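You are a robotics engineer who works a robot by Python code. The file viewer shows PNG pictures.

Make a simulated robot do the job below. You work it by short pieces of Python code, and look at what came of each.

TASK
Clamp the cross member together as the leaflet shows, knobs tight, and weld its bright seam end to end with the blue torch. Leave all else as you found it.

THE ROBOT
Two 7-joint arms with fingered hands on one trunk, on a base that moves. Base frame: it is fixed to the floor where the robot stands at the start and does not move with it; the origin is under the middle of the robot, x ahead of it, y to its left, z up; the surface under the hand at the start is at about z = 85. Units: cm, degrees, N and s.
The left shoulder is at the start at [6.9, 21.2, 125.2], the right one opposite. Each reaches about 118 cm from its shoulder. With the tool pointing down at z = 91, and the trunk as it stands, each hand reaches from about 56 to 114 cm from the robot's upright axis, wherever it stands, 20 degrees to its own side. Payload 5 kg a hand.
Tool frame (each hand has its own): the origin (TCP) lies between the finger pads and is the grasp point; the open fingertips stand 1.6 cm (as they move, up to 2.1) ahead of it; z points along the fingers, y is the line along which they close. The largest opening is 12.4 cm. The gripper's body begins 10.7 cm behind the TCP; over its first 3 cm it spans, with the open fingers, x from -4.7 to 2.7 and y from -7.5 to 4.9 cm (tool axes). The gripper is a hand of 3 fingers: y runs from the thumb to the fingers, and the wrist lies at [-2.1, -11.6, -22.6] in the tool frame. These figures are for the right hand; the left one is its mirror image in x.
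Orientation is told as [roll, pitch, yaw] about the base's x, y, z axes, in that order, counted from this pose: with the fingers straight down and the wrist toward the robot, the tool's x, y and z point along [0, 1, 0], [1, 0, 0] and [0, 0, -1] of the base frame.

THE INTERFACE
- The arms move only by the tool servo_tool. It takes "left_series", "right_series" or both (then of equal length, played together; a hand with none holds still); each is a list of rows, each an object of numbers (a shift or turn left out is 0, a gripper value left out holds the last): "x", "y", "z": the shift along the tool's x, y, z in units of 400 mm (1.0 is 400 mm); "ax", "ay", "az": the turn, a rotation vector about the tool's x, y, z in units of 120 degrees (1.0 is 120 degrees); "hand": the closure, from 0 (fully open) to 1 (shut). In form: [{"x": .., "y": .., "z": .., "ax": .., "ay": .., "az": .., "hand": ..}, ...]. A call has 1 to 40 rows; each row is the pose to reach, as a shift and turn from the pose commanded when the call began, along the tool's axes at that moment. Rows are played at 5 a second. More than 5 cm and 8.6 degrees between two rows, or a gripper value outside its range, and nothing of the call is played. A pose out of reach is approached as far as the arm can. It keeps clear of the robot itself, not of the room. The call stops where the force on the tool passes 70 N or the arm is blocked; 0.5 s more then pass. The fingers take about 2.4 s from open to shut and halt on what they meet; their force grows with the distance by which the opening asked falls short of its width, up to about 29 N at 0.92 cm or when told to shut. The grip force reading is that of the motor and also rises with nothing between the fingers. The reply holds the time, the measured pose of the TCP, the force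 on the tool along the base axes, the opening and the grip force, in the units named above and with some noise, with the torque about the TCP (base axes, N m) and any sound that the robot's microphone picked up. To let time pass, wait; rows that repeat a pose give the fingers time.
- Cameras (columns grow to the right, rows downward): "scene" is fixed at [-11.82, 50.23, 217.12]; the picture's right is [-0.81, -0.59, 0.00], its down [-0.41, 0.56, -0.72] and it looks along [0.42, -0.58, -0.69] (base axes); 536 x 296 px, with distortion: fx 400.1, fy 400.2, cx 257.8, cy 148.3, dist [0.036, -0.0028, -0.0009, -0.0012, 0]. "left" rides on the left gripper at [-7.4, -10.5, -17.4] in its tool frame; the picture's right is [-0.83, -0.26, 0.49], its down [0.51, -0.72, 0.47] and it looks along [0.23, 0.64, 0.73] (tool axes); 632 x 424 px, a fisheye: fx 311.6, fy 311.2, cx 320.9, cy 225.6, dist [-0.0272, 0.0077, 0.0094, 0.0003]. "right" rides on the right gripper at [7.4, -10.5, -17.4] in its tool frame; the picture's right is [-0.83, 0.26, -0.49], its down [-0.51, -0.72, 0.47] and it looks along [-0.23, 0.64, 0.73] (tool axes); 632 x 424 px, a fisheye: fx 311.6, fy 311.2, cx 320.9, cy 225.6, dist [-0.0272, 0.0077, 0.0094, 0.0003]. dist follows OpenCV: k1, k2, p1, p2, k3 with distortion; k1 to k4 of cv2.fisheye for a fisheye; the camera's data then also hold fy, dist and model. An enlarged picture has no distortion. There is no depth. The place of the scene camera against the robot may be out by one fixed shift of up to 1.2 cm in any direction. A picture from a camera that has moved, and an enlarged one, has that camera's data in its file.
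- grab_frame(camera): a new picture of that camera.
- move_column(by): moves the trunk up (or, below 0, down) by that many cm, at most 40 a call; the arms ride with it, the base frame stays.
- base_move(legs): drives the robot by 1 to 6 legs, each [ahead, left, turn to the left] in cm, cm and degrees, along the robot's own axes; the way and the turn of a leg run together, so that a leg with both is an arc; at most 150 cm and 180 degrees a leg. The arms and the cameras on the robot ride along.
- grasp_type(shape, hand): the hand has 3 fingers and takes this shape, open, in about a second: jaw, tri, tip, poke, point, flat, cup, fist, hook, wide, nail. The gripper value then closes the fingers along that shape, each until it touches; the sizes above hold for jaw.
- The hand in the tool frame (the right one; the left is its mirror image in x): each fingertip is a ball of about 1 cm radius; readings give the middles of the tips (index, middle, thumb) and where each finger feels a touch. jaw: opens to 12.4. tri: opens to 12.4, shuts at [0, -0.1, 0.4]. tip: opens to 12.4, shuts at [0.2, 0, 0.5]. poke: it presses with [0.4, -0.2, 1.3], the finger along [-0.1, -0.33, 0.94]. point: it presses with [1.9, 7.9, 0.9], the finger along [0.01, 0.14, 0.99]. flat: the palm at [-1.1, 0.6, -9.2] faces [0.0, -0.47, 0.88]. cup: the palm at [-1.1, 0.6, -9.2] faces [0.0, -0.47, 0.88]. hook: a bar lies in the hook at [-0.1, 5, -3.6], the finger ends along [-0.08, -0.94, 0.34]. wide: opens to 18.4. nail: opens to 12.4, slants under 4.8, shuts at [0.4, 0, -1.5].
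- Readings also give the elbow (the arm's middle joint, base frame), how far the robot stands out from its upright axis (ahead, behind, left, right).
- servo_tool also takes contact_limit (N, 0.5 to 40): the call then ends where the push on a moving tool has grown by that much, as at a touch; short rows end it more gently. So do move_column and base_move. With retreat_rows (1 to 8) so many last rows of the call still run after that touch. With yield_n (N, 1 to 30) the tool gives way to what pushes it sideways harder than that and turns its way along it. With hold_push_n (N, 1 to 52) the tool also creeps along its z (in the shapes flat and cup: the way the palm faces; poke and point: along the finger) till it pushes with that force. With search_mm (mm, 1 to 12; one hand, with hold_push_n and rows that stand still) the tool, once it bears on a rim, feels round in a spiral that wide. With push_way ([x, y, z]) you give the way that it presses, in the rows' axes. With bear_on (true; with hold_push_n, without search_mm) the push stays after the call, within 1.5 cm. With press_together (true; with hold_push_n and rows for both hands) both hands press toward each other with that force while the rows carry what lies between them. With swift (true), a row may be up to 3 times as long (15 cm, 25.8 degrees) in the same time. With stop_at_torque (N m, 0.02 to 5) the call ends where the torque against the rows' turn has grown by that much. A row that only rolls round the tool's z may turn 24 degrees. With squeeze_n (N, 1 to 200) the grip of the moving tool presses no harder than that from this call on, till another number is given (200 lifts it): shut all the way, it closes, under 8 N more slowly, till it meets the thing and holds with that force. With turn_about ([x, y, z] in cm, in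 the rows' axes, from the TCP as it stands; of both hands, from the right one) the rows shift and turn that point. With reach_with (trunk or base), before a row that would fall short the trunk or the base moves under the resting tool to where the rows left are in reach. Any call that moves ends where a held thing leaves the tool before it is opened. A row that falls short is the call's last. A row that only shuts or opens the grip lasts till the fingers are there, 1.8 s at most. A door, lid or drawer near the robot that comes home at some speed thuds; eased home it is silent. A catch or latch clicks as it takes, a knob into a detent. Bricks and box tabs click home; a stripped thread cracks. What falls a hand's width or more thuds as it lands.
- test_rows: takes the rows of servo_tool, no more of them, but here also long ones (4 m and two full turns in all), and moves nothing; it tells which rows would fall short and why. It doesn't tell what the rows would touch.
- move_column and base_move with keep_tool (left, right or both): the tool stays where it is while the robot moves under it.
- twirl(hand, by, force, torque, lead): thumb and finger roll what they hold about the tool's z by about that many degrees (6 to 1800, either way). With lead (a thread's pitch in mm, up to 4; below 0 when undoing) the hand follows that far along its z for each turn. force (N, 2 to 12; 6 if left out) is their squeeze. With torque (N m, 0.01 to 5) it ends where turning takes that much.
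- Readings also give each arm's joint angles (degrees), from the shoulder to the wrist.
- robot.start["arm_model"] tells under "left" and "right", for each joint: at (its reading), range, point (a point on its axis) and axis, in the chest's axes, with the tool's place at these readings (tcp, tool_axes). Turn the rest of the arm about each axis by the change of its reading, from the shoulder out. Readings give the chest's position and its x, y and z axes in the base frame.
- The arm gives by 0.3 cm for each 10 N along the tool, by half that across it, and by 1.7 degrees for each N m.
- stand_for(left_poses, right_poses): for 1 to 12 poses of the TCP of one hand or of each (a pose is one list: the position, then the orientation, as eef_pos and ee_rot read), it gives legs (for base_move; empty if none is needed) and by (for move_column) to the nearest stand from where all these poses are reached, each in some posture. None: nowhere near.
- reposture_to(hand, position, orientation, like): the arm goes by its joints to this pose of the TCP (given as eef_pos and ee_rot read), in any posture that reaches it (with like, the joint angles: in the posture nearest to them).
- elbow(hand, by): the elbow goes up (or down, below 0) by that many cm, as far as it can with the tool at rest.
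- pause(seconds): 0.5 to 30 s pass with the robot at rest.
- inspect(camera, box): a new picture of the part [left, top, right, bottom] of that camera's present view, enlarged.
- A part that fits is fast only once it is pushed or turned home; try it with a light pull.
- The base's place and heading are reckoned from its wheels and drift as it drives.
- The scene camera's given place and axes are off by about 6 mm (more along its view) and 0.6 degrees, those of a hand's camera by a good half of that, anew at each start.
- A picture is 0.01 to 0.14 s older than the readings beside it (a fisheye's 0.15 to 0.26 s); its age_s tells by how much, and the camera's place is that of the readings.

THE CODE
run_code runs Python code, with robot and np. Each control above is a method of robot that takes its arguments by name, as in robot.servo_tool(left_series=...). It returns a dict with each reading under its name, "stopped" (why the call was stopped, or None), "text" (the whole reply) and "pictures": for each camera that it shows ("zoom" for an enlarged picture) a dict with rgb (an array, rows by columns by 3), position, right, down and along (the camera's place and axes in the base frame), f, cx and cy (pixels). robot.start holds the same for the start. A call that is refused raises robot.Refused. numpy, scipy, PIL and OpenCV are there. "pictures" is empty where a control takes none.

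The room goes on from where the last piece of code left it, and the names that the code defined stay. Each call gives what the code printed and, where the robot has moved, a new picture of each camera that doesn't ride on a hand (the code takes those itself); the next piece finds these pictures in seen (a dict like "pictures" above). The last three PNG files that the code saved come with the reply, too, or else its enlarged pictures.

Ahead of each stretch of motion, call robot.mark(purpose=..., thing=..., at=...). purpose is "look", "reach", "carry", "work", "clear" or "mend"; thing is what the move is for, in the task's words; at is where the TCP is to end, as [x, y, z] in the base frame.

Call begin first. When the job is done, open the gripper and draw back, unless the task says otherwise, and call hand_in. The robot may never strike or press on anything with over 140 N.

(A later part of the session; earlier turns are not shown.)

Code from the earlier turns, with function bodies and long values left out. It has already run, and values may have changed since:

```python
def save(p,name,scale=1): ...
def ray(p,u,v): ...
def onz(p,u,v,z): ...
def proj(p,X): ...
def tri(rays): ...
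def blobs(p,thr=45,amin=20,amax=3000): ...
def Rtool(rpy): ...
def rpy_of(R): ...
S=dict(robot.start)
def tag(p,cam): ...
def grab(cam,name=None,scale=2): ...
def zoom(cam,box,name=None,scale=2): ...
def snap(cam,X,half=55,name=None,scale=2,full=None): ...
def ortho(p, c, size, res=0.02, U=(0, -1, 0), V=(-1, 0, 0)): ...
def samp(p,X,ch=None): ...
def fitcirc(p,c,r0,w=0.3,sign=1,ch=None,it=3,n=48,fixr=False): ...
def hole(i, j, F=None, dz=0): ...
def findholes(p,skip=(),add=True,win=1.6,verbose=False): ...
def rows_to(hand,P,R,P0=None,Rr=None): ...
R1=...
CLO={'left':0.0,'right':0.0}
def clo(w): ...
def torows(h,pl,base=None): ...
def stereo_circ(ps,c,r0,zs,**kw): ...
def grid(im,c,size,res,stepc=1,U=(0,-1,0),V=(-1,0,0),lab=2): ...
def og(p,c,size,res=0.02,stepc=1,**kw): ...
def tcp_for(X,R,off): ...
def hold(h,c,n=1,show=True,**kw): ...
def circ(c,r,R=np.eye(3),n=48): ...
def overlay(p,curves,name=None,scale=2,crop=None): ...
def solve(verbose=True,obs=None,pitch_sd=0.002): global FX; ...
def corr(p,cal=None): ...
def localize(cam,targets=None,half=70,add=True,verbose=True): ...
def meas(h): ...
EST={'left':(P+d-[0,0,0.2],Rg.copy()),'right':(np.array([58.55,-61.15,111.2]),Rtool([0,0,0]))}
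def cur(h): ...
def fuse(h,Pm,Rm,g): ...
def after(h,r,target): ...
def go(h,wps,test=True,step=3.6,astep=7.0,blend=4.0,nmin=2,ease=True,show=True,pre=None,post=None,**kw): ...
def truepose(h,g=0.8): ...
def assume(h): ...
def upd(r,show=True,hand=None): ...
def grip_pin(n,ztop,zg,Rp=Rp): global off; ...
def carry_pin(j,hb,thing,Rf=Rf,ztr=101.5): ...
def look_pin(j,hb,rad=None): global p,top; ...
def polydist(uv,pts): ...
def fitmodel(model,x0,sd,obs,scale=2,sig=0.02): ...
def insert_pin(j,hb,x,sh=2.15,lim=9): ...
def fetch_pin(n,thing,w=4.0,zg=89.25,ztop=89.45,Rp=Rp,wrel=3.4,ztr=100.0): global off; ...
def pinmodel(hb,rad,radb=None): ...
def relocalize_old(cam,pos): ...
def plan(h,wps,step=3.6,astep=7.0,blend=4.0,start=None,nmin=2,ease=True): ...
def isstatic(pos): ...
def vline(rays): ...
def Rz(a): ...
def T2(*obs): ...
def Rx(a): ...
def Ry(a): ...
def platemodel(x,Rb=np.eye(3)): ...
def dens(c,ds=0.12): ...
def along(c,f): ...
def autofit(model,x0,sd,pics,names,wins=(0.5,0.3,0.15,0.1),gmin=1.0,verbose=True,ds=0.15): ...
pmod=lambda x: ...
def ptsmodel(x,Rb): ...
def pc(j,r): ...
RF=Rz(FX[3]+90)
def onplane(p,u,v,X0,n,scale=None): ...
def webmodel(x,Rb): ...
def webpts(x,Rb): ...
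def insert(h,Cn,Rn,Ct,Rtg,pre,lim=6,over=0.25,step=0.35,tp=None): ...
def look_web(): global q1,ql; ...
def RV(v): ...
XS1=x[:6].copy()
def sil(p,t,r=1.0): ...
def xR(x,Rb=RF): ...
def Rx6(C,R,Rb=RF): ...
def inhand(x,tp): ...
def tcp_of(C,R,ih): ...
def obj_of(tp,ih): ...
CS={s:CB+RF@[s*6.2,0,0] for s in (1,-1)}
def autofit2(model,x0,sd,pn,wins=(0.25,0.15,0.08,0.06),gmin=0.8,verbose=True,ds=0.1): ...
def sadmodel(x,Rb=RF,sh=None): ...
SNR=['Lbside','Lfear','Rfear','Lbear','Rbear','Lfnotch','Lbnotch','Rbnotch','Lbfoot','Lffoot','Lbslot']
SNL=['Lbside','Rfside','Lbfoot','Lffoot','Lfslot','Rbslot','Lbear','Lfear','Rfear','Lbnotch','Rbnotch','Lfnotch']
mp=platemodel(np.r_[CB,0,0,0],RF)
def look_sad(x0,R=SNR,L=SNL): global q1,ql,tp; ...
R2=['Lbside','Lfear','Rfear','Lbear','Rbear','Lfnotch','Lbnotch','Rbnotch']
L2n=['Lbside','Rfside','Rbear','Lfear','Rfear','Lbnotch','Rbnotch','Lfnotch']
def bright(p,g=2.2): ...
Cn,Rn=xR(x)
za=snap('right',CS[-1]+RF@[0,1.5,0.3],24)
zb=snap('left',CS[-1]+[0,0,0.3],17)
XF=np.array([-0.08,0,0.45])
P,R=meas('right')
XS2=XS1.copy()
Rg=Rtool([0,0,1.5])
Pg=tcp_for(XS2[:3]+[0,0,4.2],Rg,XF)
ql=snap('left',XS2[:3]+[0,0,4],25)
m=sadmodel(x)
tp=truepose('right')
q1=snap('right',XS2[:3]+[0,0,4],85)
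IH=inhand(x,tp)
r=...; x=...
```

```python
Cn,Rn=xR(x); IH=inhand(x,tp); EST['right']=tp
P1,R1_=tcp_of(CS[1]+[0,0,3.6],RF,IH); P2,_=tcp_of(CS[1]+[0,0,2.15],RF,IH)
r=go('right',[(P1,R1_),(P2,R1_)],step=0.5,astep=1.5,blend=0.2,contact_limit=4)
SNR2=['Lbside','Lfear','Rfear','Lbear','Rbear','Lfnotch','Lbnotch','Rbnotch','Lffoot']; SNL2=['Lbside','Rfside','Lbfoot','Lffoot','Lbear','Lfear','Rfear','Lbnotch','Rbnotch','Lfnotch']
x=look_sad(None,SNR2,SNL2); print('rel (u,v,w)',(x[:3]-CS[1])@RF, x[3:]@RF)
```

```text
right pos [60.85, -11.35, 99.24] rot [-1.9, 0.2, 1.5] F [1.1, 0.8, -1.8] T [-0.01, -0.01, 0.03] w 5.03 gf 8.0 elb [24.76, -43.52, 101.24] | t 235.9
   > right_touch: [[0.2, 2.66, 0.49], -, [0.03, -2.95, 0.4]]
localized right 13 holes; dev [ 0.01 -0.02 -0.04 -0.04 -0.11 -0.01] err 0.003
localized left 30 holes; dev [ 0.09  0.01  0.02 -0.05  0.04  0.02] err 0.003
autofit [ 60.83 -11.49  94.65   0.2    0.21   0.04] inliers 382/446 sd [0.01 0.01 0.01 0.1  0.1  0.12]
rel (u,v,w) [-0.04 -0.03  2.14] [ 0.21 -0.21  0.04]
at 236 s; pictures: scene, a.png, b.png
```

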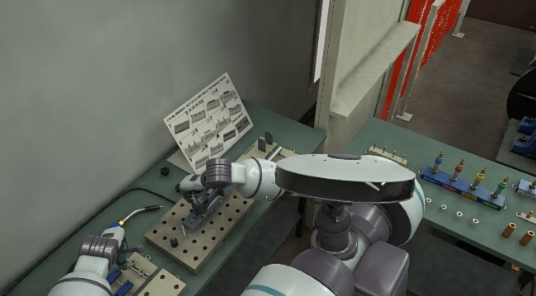

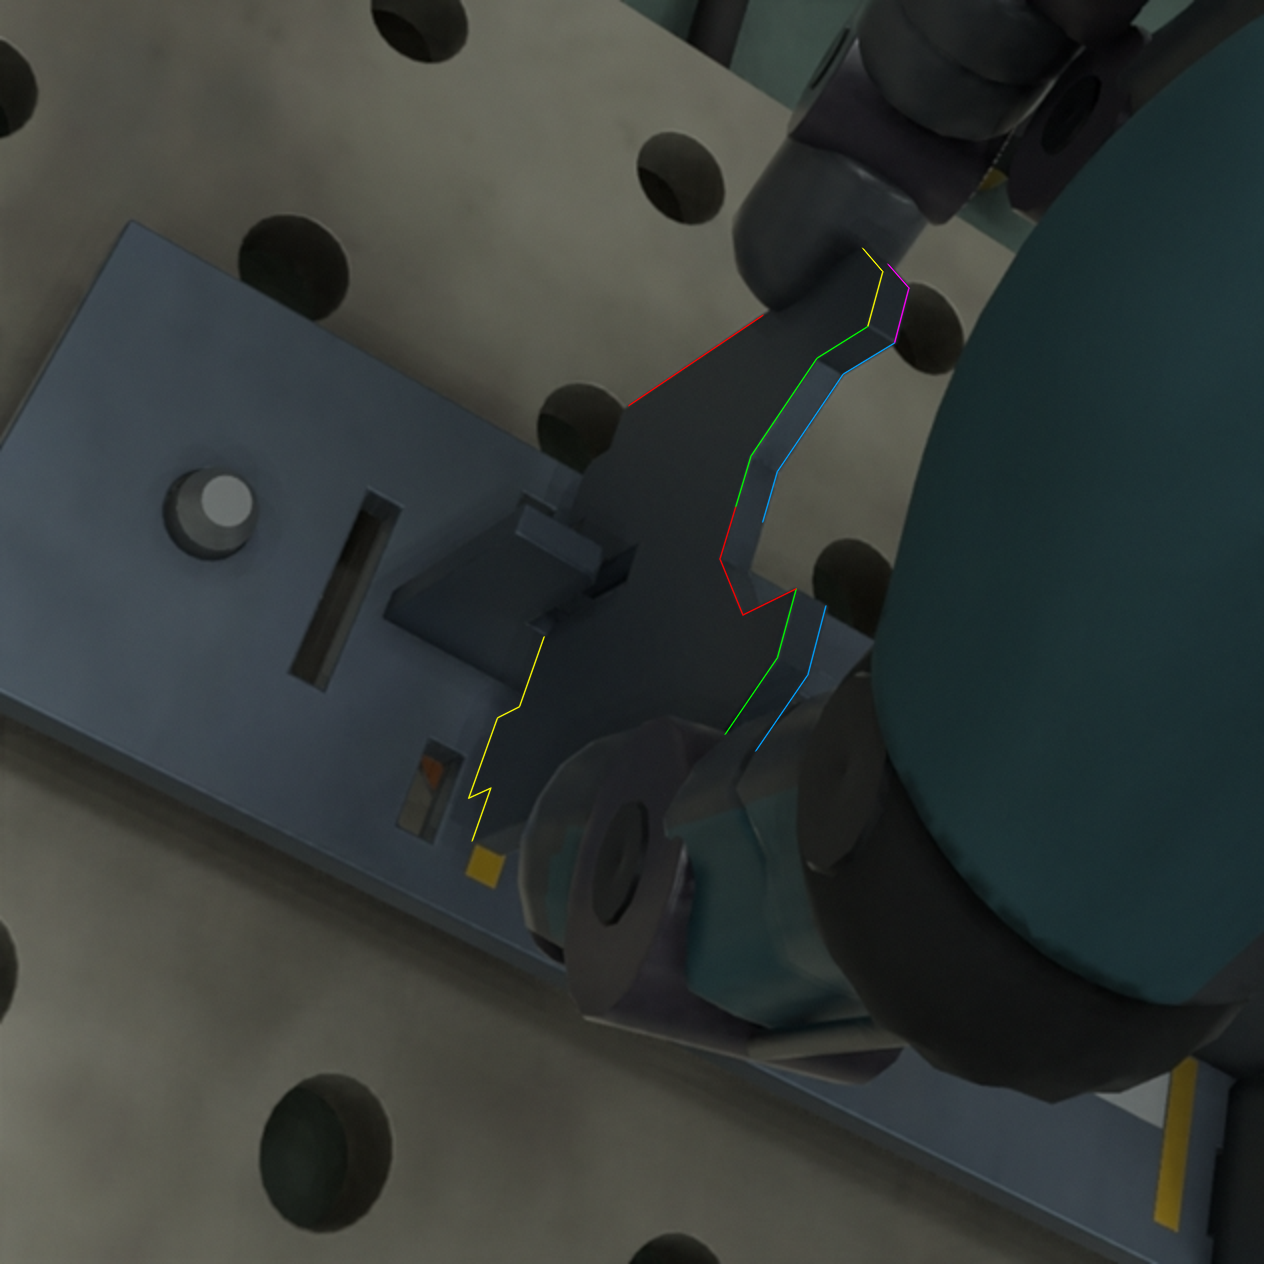

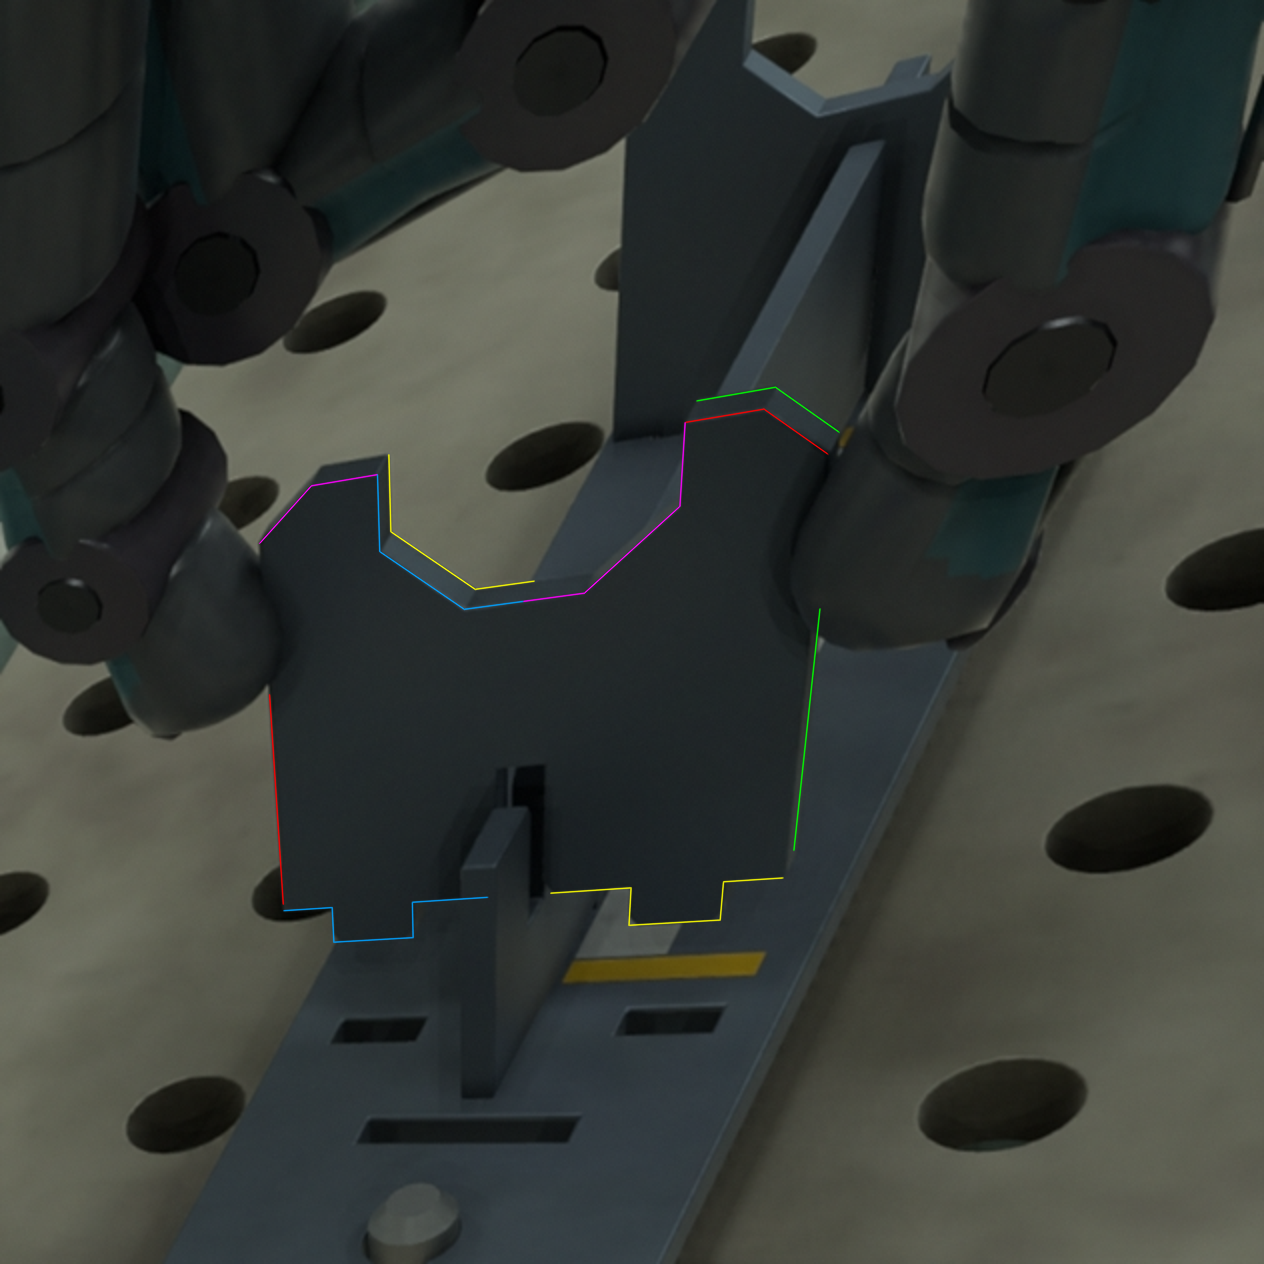

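```python
robot.mark(purpose='work',thing='second saddle',at=[60.85,-11.33,97.0])
Cn,Rn=xR(x); IH=inhand(x,tp)
r,Pf,Rf=insert('right',Cn,Rn,CS[1]+RF@[-0.02,-0.02,0],Rn,pre=1.5,lim=6,over=0.35,step=0.3,tp=tp)
localize('right',add=False); localize('left',add=False); tp=truepose('right')
za=snap('right',CS[1]+RF@[0,1.5,0.3],24); zb=snap('left',CS[1]+[0,0,1.3],25)
m=sadmodel(np.r_[CS[1],0,0,0])
overlay(bright(za),[m['Lffoot'],mp['sadFp']],'a.png'); overlay(bright(zb),[m['Lffoot'],m['Lbfoot'],m['Lbnotch']],'b.png')
```

```text
shift [-0.01  0.02 -2.14] turn [0. 0. 0.]
right pos [60.89, -11.38, 96.96] rot [-2.0, 0.0, 1.5] F [0.2, -0.9, 4.7] T [0.0, -0.03, -0.01] w 5.03 gf 7.8 elb [24.22, -43.56, 100.29] | t 238.1
   > right_touch: [[0.0, 2.71, 0.53], -, [0.0, -2.92, 0.37]]
short by [ 0.05 -0.03 -0.21]
localized right 12 holes; dev [ 0.01 -0.14 -0.17  0.01 -0.07 -0.08] err 0.003
localized left 30 holes; dev [ 0.1   0.03  0.   -0.06  0.05  0.01] err 0.003
at 238 s; pictures: scene, a.png, b.png
```

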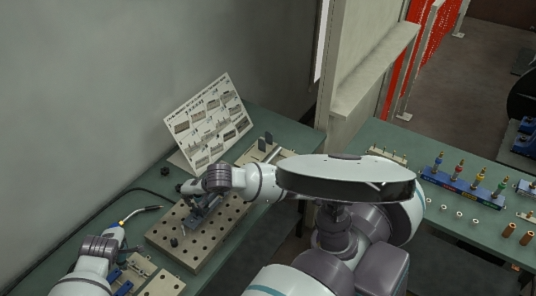

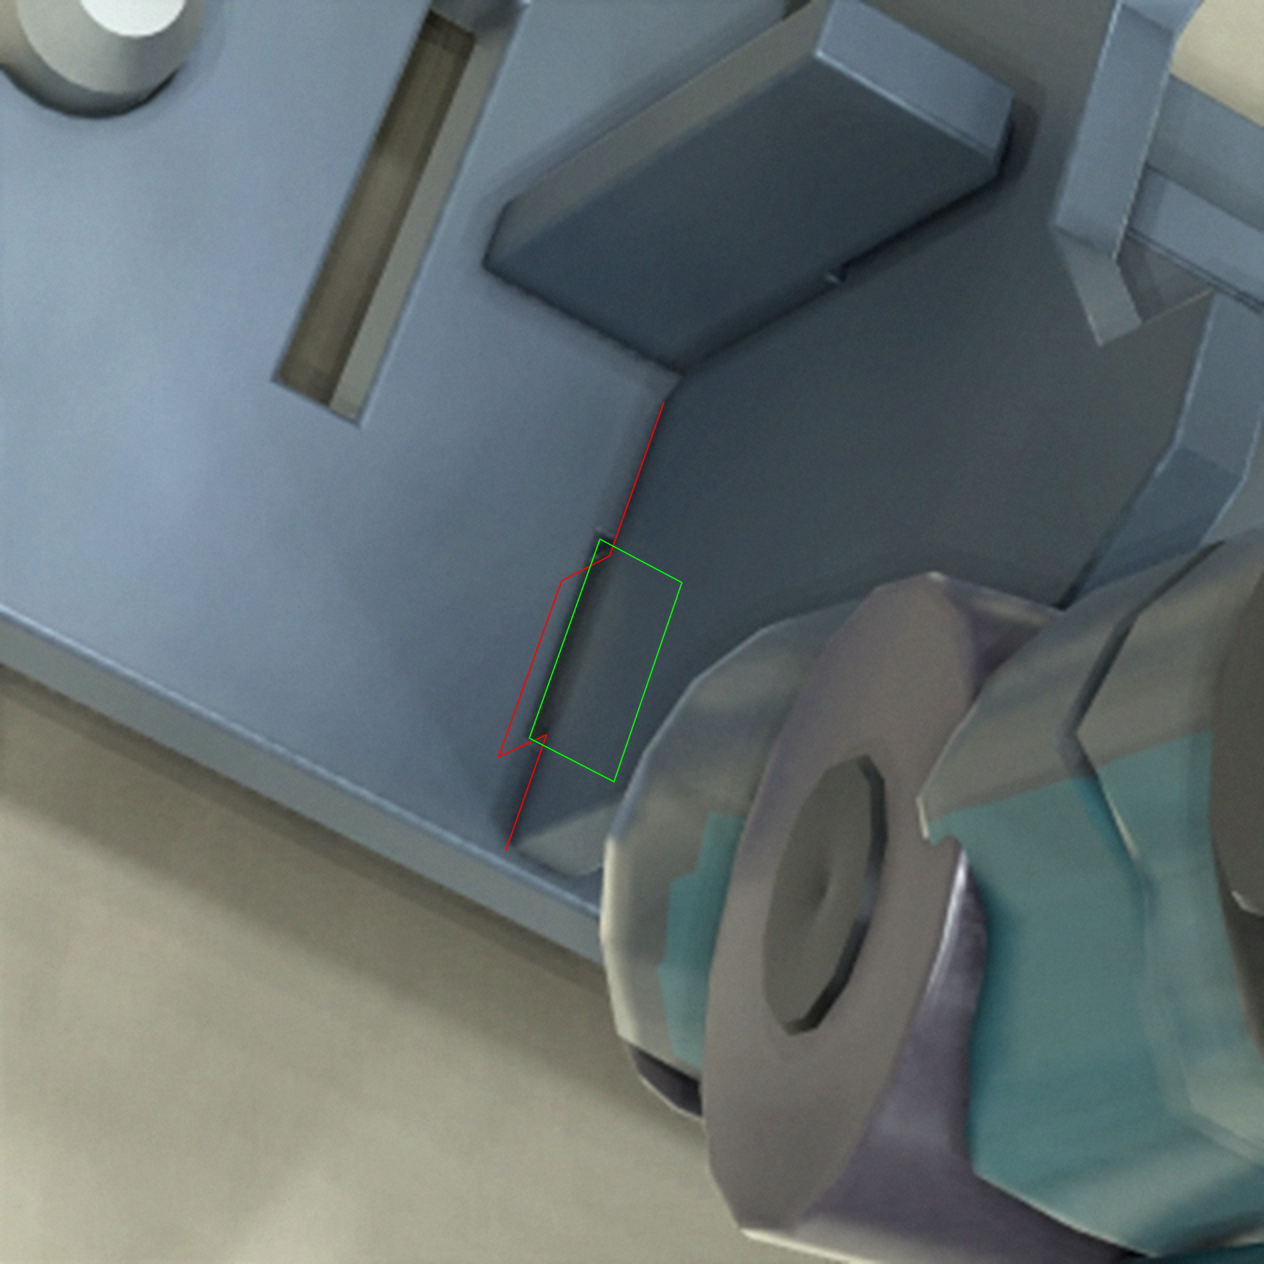

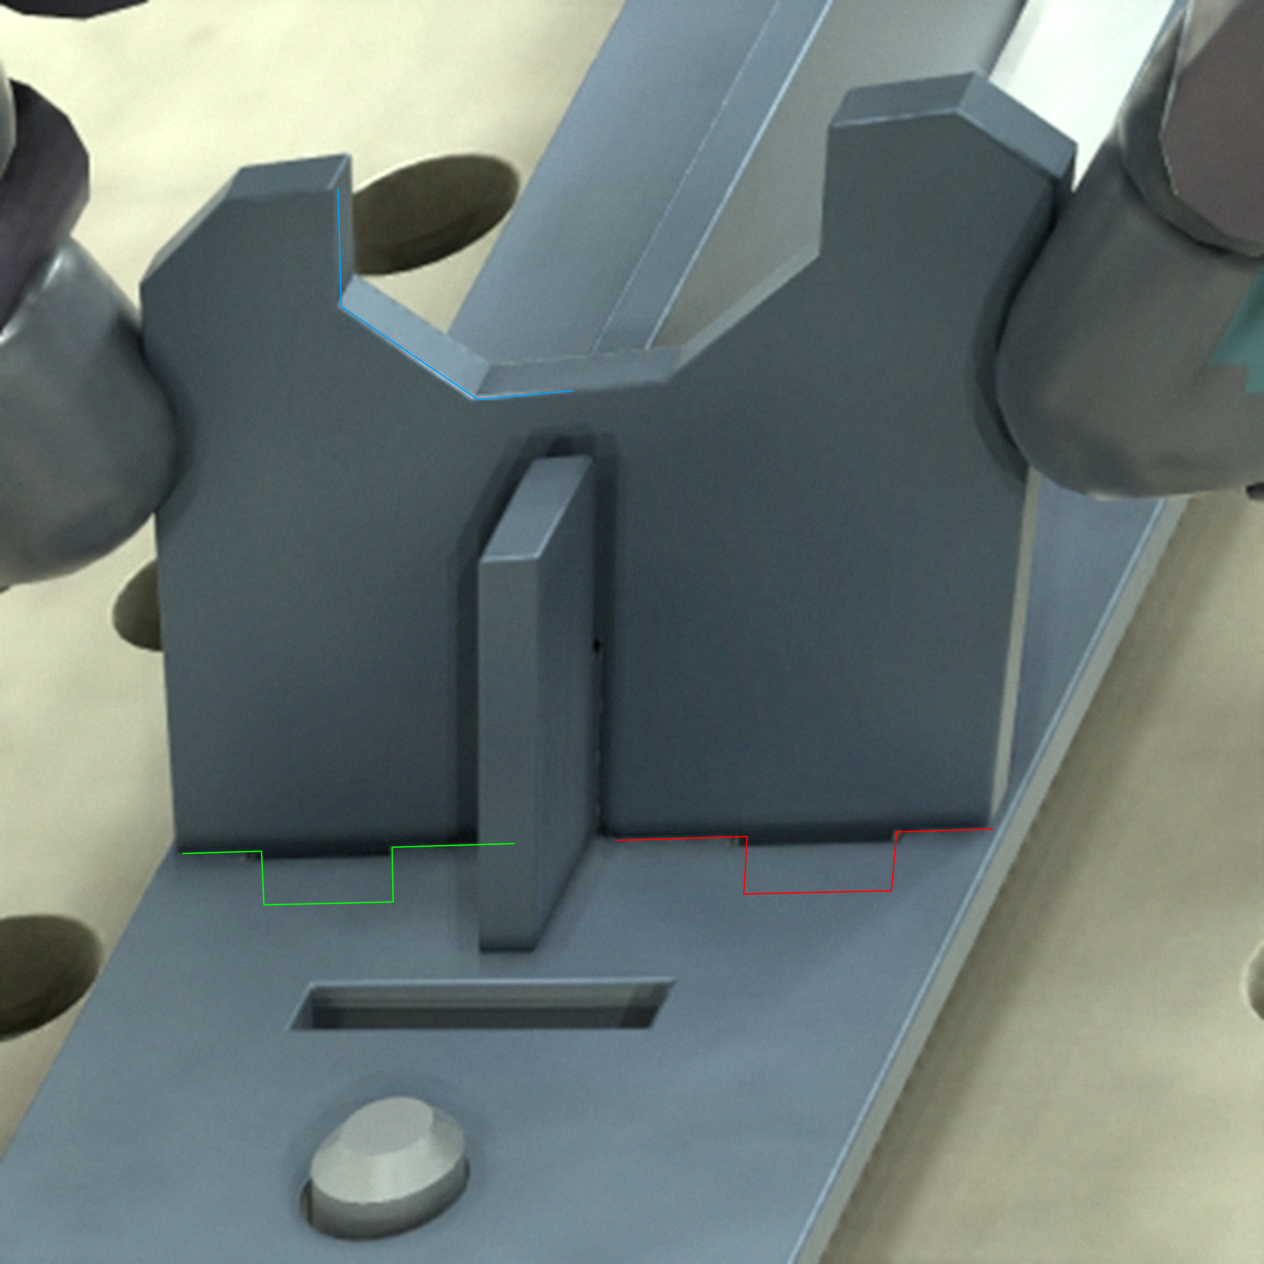

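```python
P,R=meas('right'); EST['right']=(tp[0]-[0,0,0.15],tp[1])
robot.mark(purpose='clear',thing='second saddle',at=[60.8,-13,100.5])
r=go('right',[(tp[0]+[0,-0.3,2.0],R,clo(7.8))],pre=[clo(7.0)]*2,step=2.0,ease=False)
Rg=Rtool([0,0,1.5])
robot.mark(purpose='reach',thing='tube',at=[58.2,-55.2,87.8])
r=go('right',[([60.5,-20,101.3],Rg,clo(9.5)),([59.3,-38,100.5],Rg,clo(11)),([58.2,-55,96.5],Rg,clo(12))],step=3.6,blend=4)
r=upd(robot.grasp_type(shape='jaw',hand='right'),hand='right'); CLO['right']=0.0
localize('right',add=False); localize('left',add=False); tp=truepose('right'); print(tp[0])
q0=grab('right','a.png'); q1=snap('right',[58,-50,87.3],80,'b.png'); ql=snap('left',[58,-56,87.3],40,'c.png')
```

```text
right pos [60.97, -11.65, 98.89] rot [-1.8, 0.2, 1.5] F [-0.3, -0.5, -0.1] T [0.01, -0.02, 0.0] w 7.75 gf 0.0 elb [24.81, -43.89, 100.93] | t 241.2
right pos [58.39, -54.96, 96.09] rot [-0.1, -0.2, 1.6] F [0.3, 0.0, -0.4] T [-0.02, 0.02, 0.0] w 11.43 gf 0.0 elb [3.12, -64.35, 115.52] | t 244.9
right pos [58.4, -54.95, 96.08] rot [-0.1, -0.1, 1.6] F [0.3, -0.7, -0.2] T [-0.01, 0.01, 0.03] w 11.16 gf 0.2 elb [3.12, -64.35, 115.52] | t 245.8
localized right 12 holes; dev [ 0.    0.04 -0.07 -0.08 -0.05 -0.04] err 0.002
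localized left 35 holes; dev [ 0.09  0.    0.04 -0.06  0.03  0.01] err 0.004
[ 58.4  -54.95  96.08]
at 250 s; pictures: scene, a.png, b.png, c.png
```

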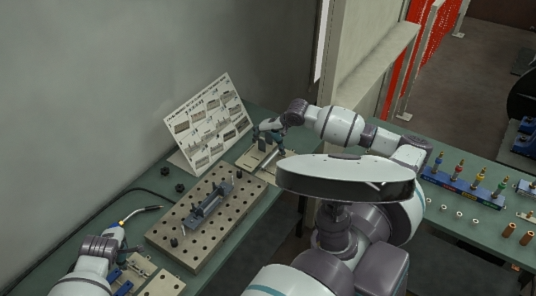

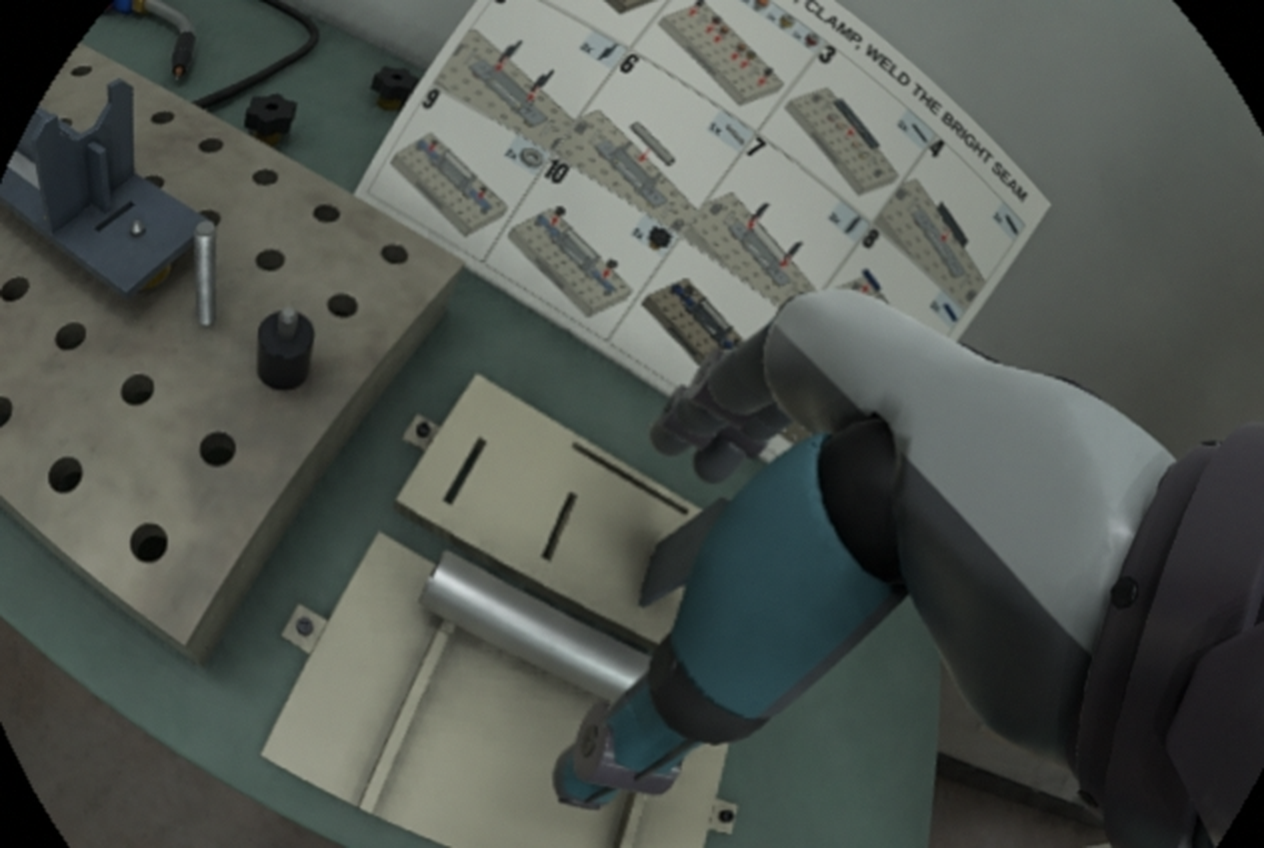

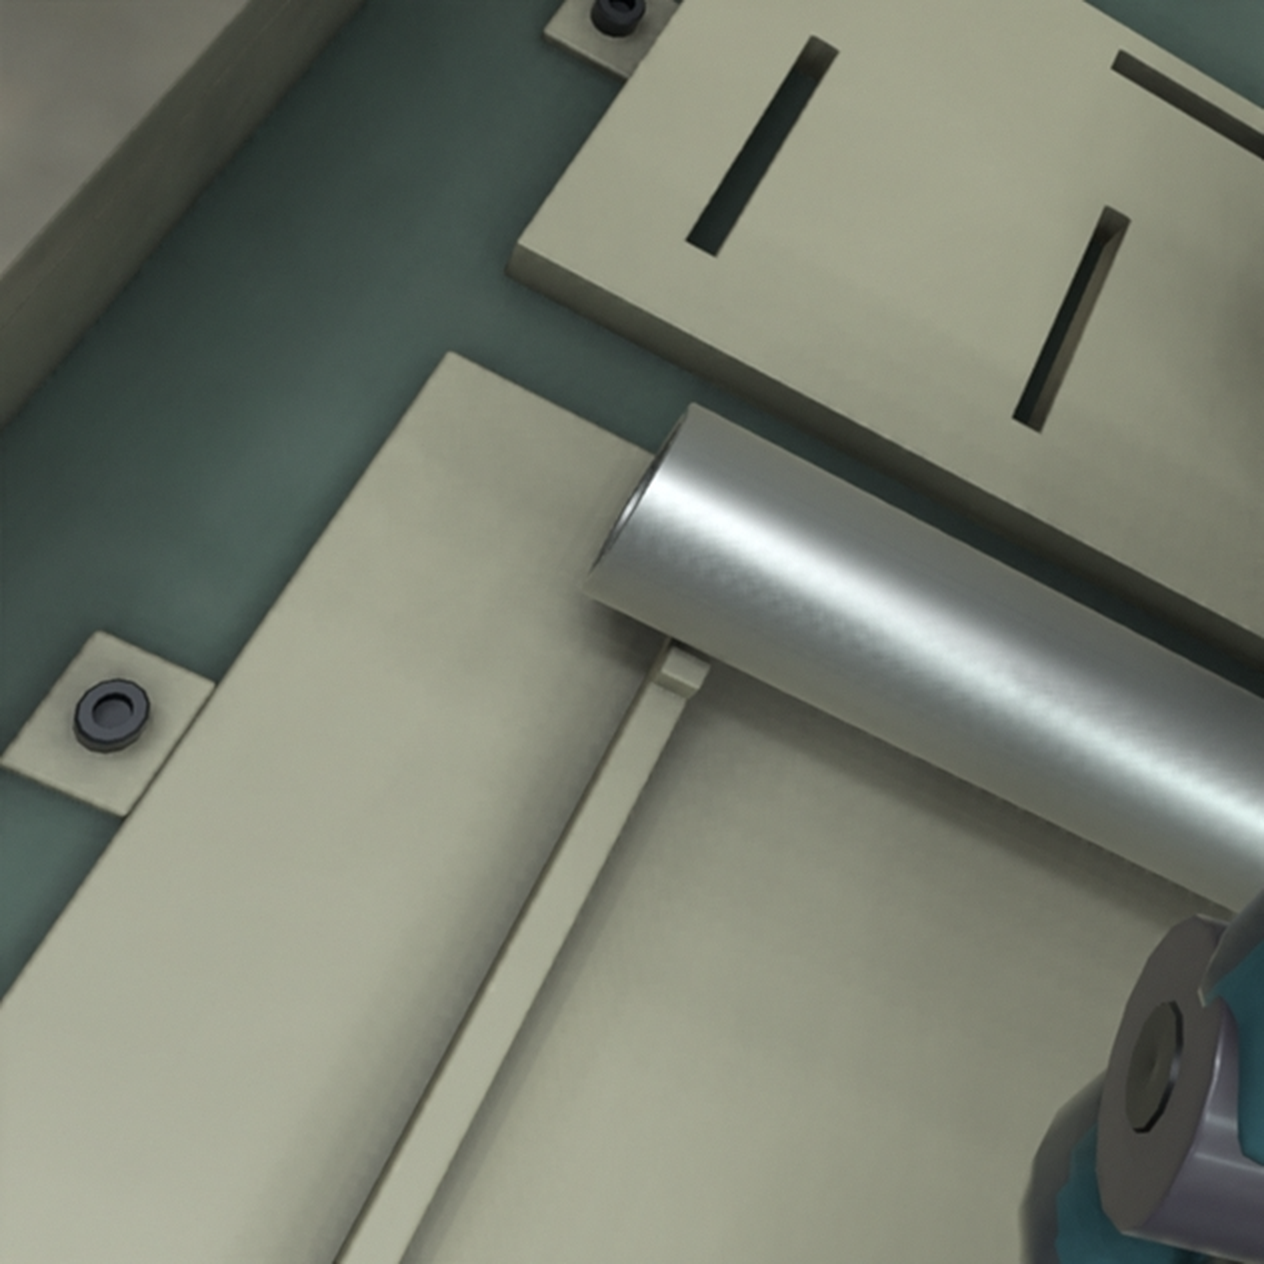

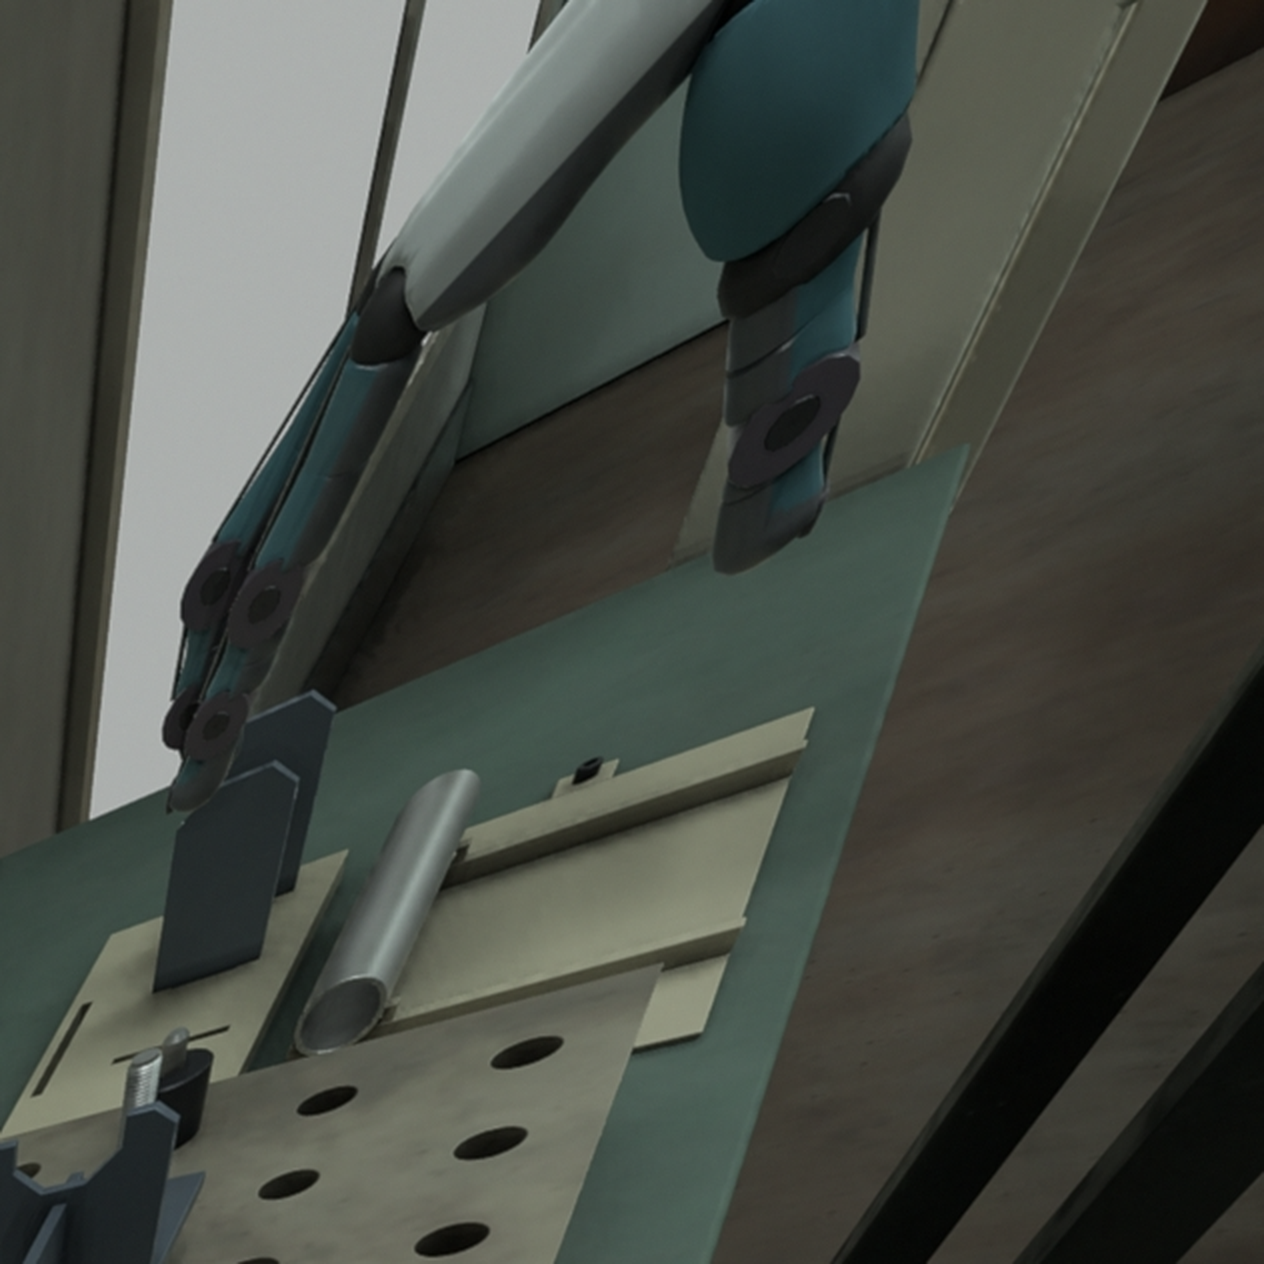

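```python
def tubemodel(x,cams,r=None,L=None):
    # x: centre, tilt(deg, left end up), yaw(deg), [r, L]
    r=x[5] if r is None else r; L=x[6] if L is None else L
    R=RF@Rz(x[4])@Ry(-x[3]); c=np.array(x[:3]); a=R[:,0]; m={}
    Rc=np.stack([R[:,1],R[:,2],a],1)
    m['endL']=circ(c+a*L/2,r,Rc); m['endR']=circ(c-a*L/2,r,Rc)
    for k,C in cams.items():
        d=C-c; d=d-a*(d@a); D=np.linalg.norm(d); d/=D; n=np.cross(a,d)
        for s,nm in ((1,'a'),(-1,'b')):
            o=r*(r/D*d+s*np.sqrt(1-(r/D)**2)*n); m[k+nm]=np.array([c+o+a*L/2,c+o-a*L/2]); m[k+nm+'h']=np.array([c+o+a*L/2,c+o+a*1.5])
    return m
cams=dict(r=corr(q1)['position'],l=corr(ql)['position'],o=corr(R1[5])['position'])
mt=lambda x:tubemodel(x,cams)
xt=fitmodel(mt,[58,-56,87.3,0,0,1.38,15.5],[1,1,1,0.3,2,.2,1],[(q1,'endL',[(692,403),(588,593),(647,497),(620,510)]),(ql,'endL',[(294,1036),(389,992),(362,975),(325,1054)]),(ql,'endR',[(465,769),(480,780),(445,773)])])
m=mt(xt)
xt=autofit2(mt,xt,[1,1,1,0.3,2,.2,0.2],[(q1,['rah','rbh','endL']),(ql,['la','lb','endL'])],wins=(0.2,0.12,0.08)); m=mt(xt)
overlay(q1,[m[k] for k in ['ra','rb','endL']],'a.png'); overlay(ql,[m[k] for k in ['la','lb','endL','endR']],'b.png'); overlay(R1[5],[m[k] for k in ['oa','ob','endL','endR']],'c.png')
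```

```text
fit [ 58.08 -56.21  87.61  -0.06   0.14   1.4   15.32] +- [0.01 0.09 0.03 0.24 0.05 0.   0.17] res [0.08, 0.08, 0.01]
autofit [ 58.11 -56.18  87.47   0.31   0.22   1.41  15.32] inliers 266/584 sd [0.01 0.1  0.03 0.18 0.04 0.   0.2 ]
at 250 s; pictures: a.png, b.png, c.png
```

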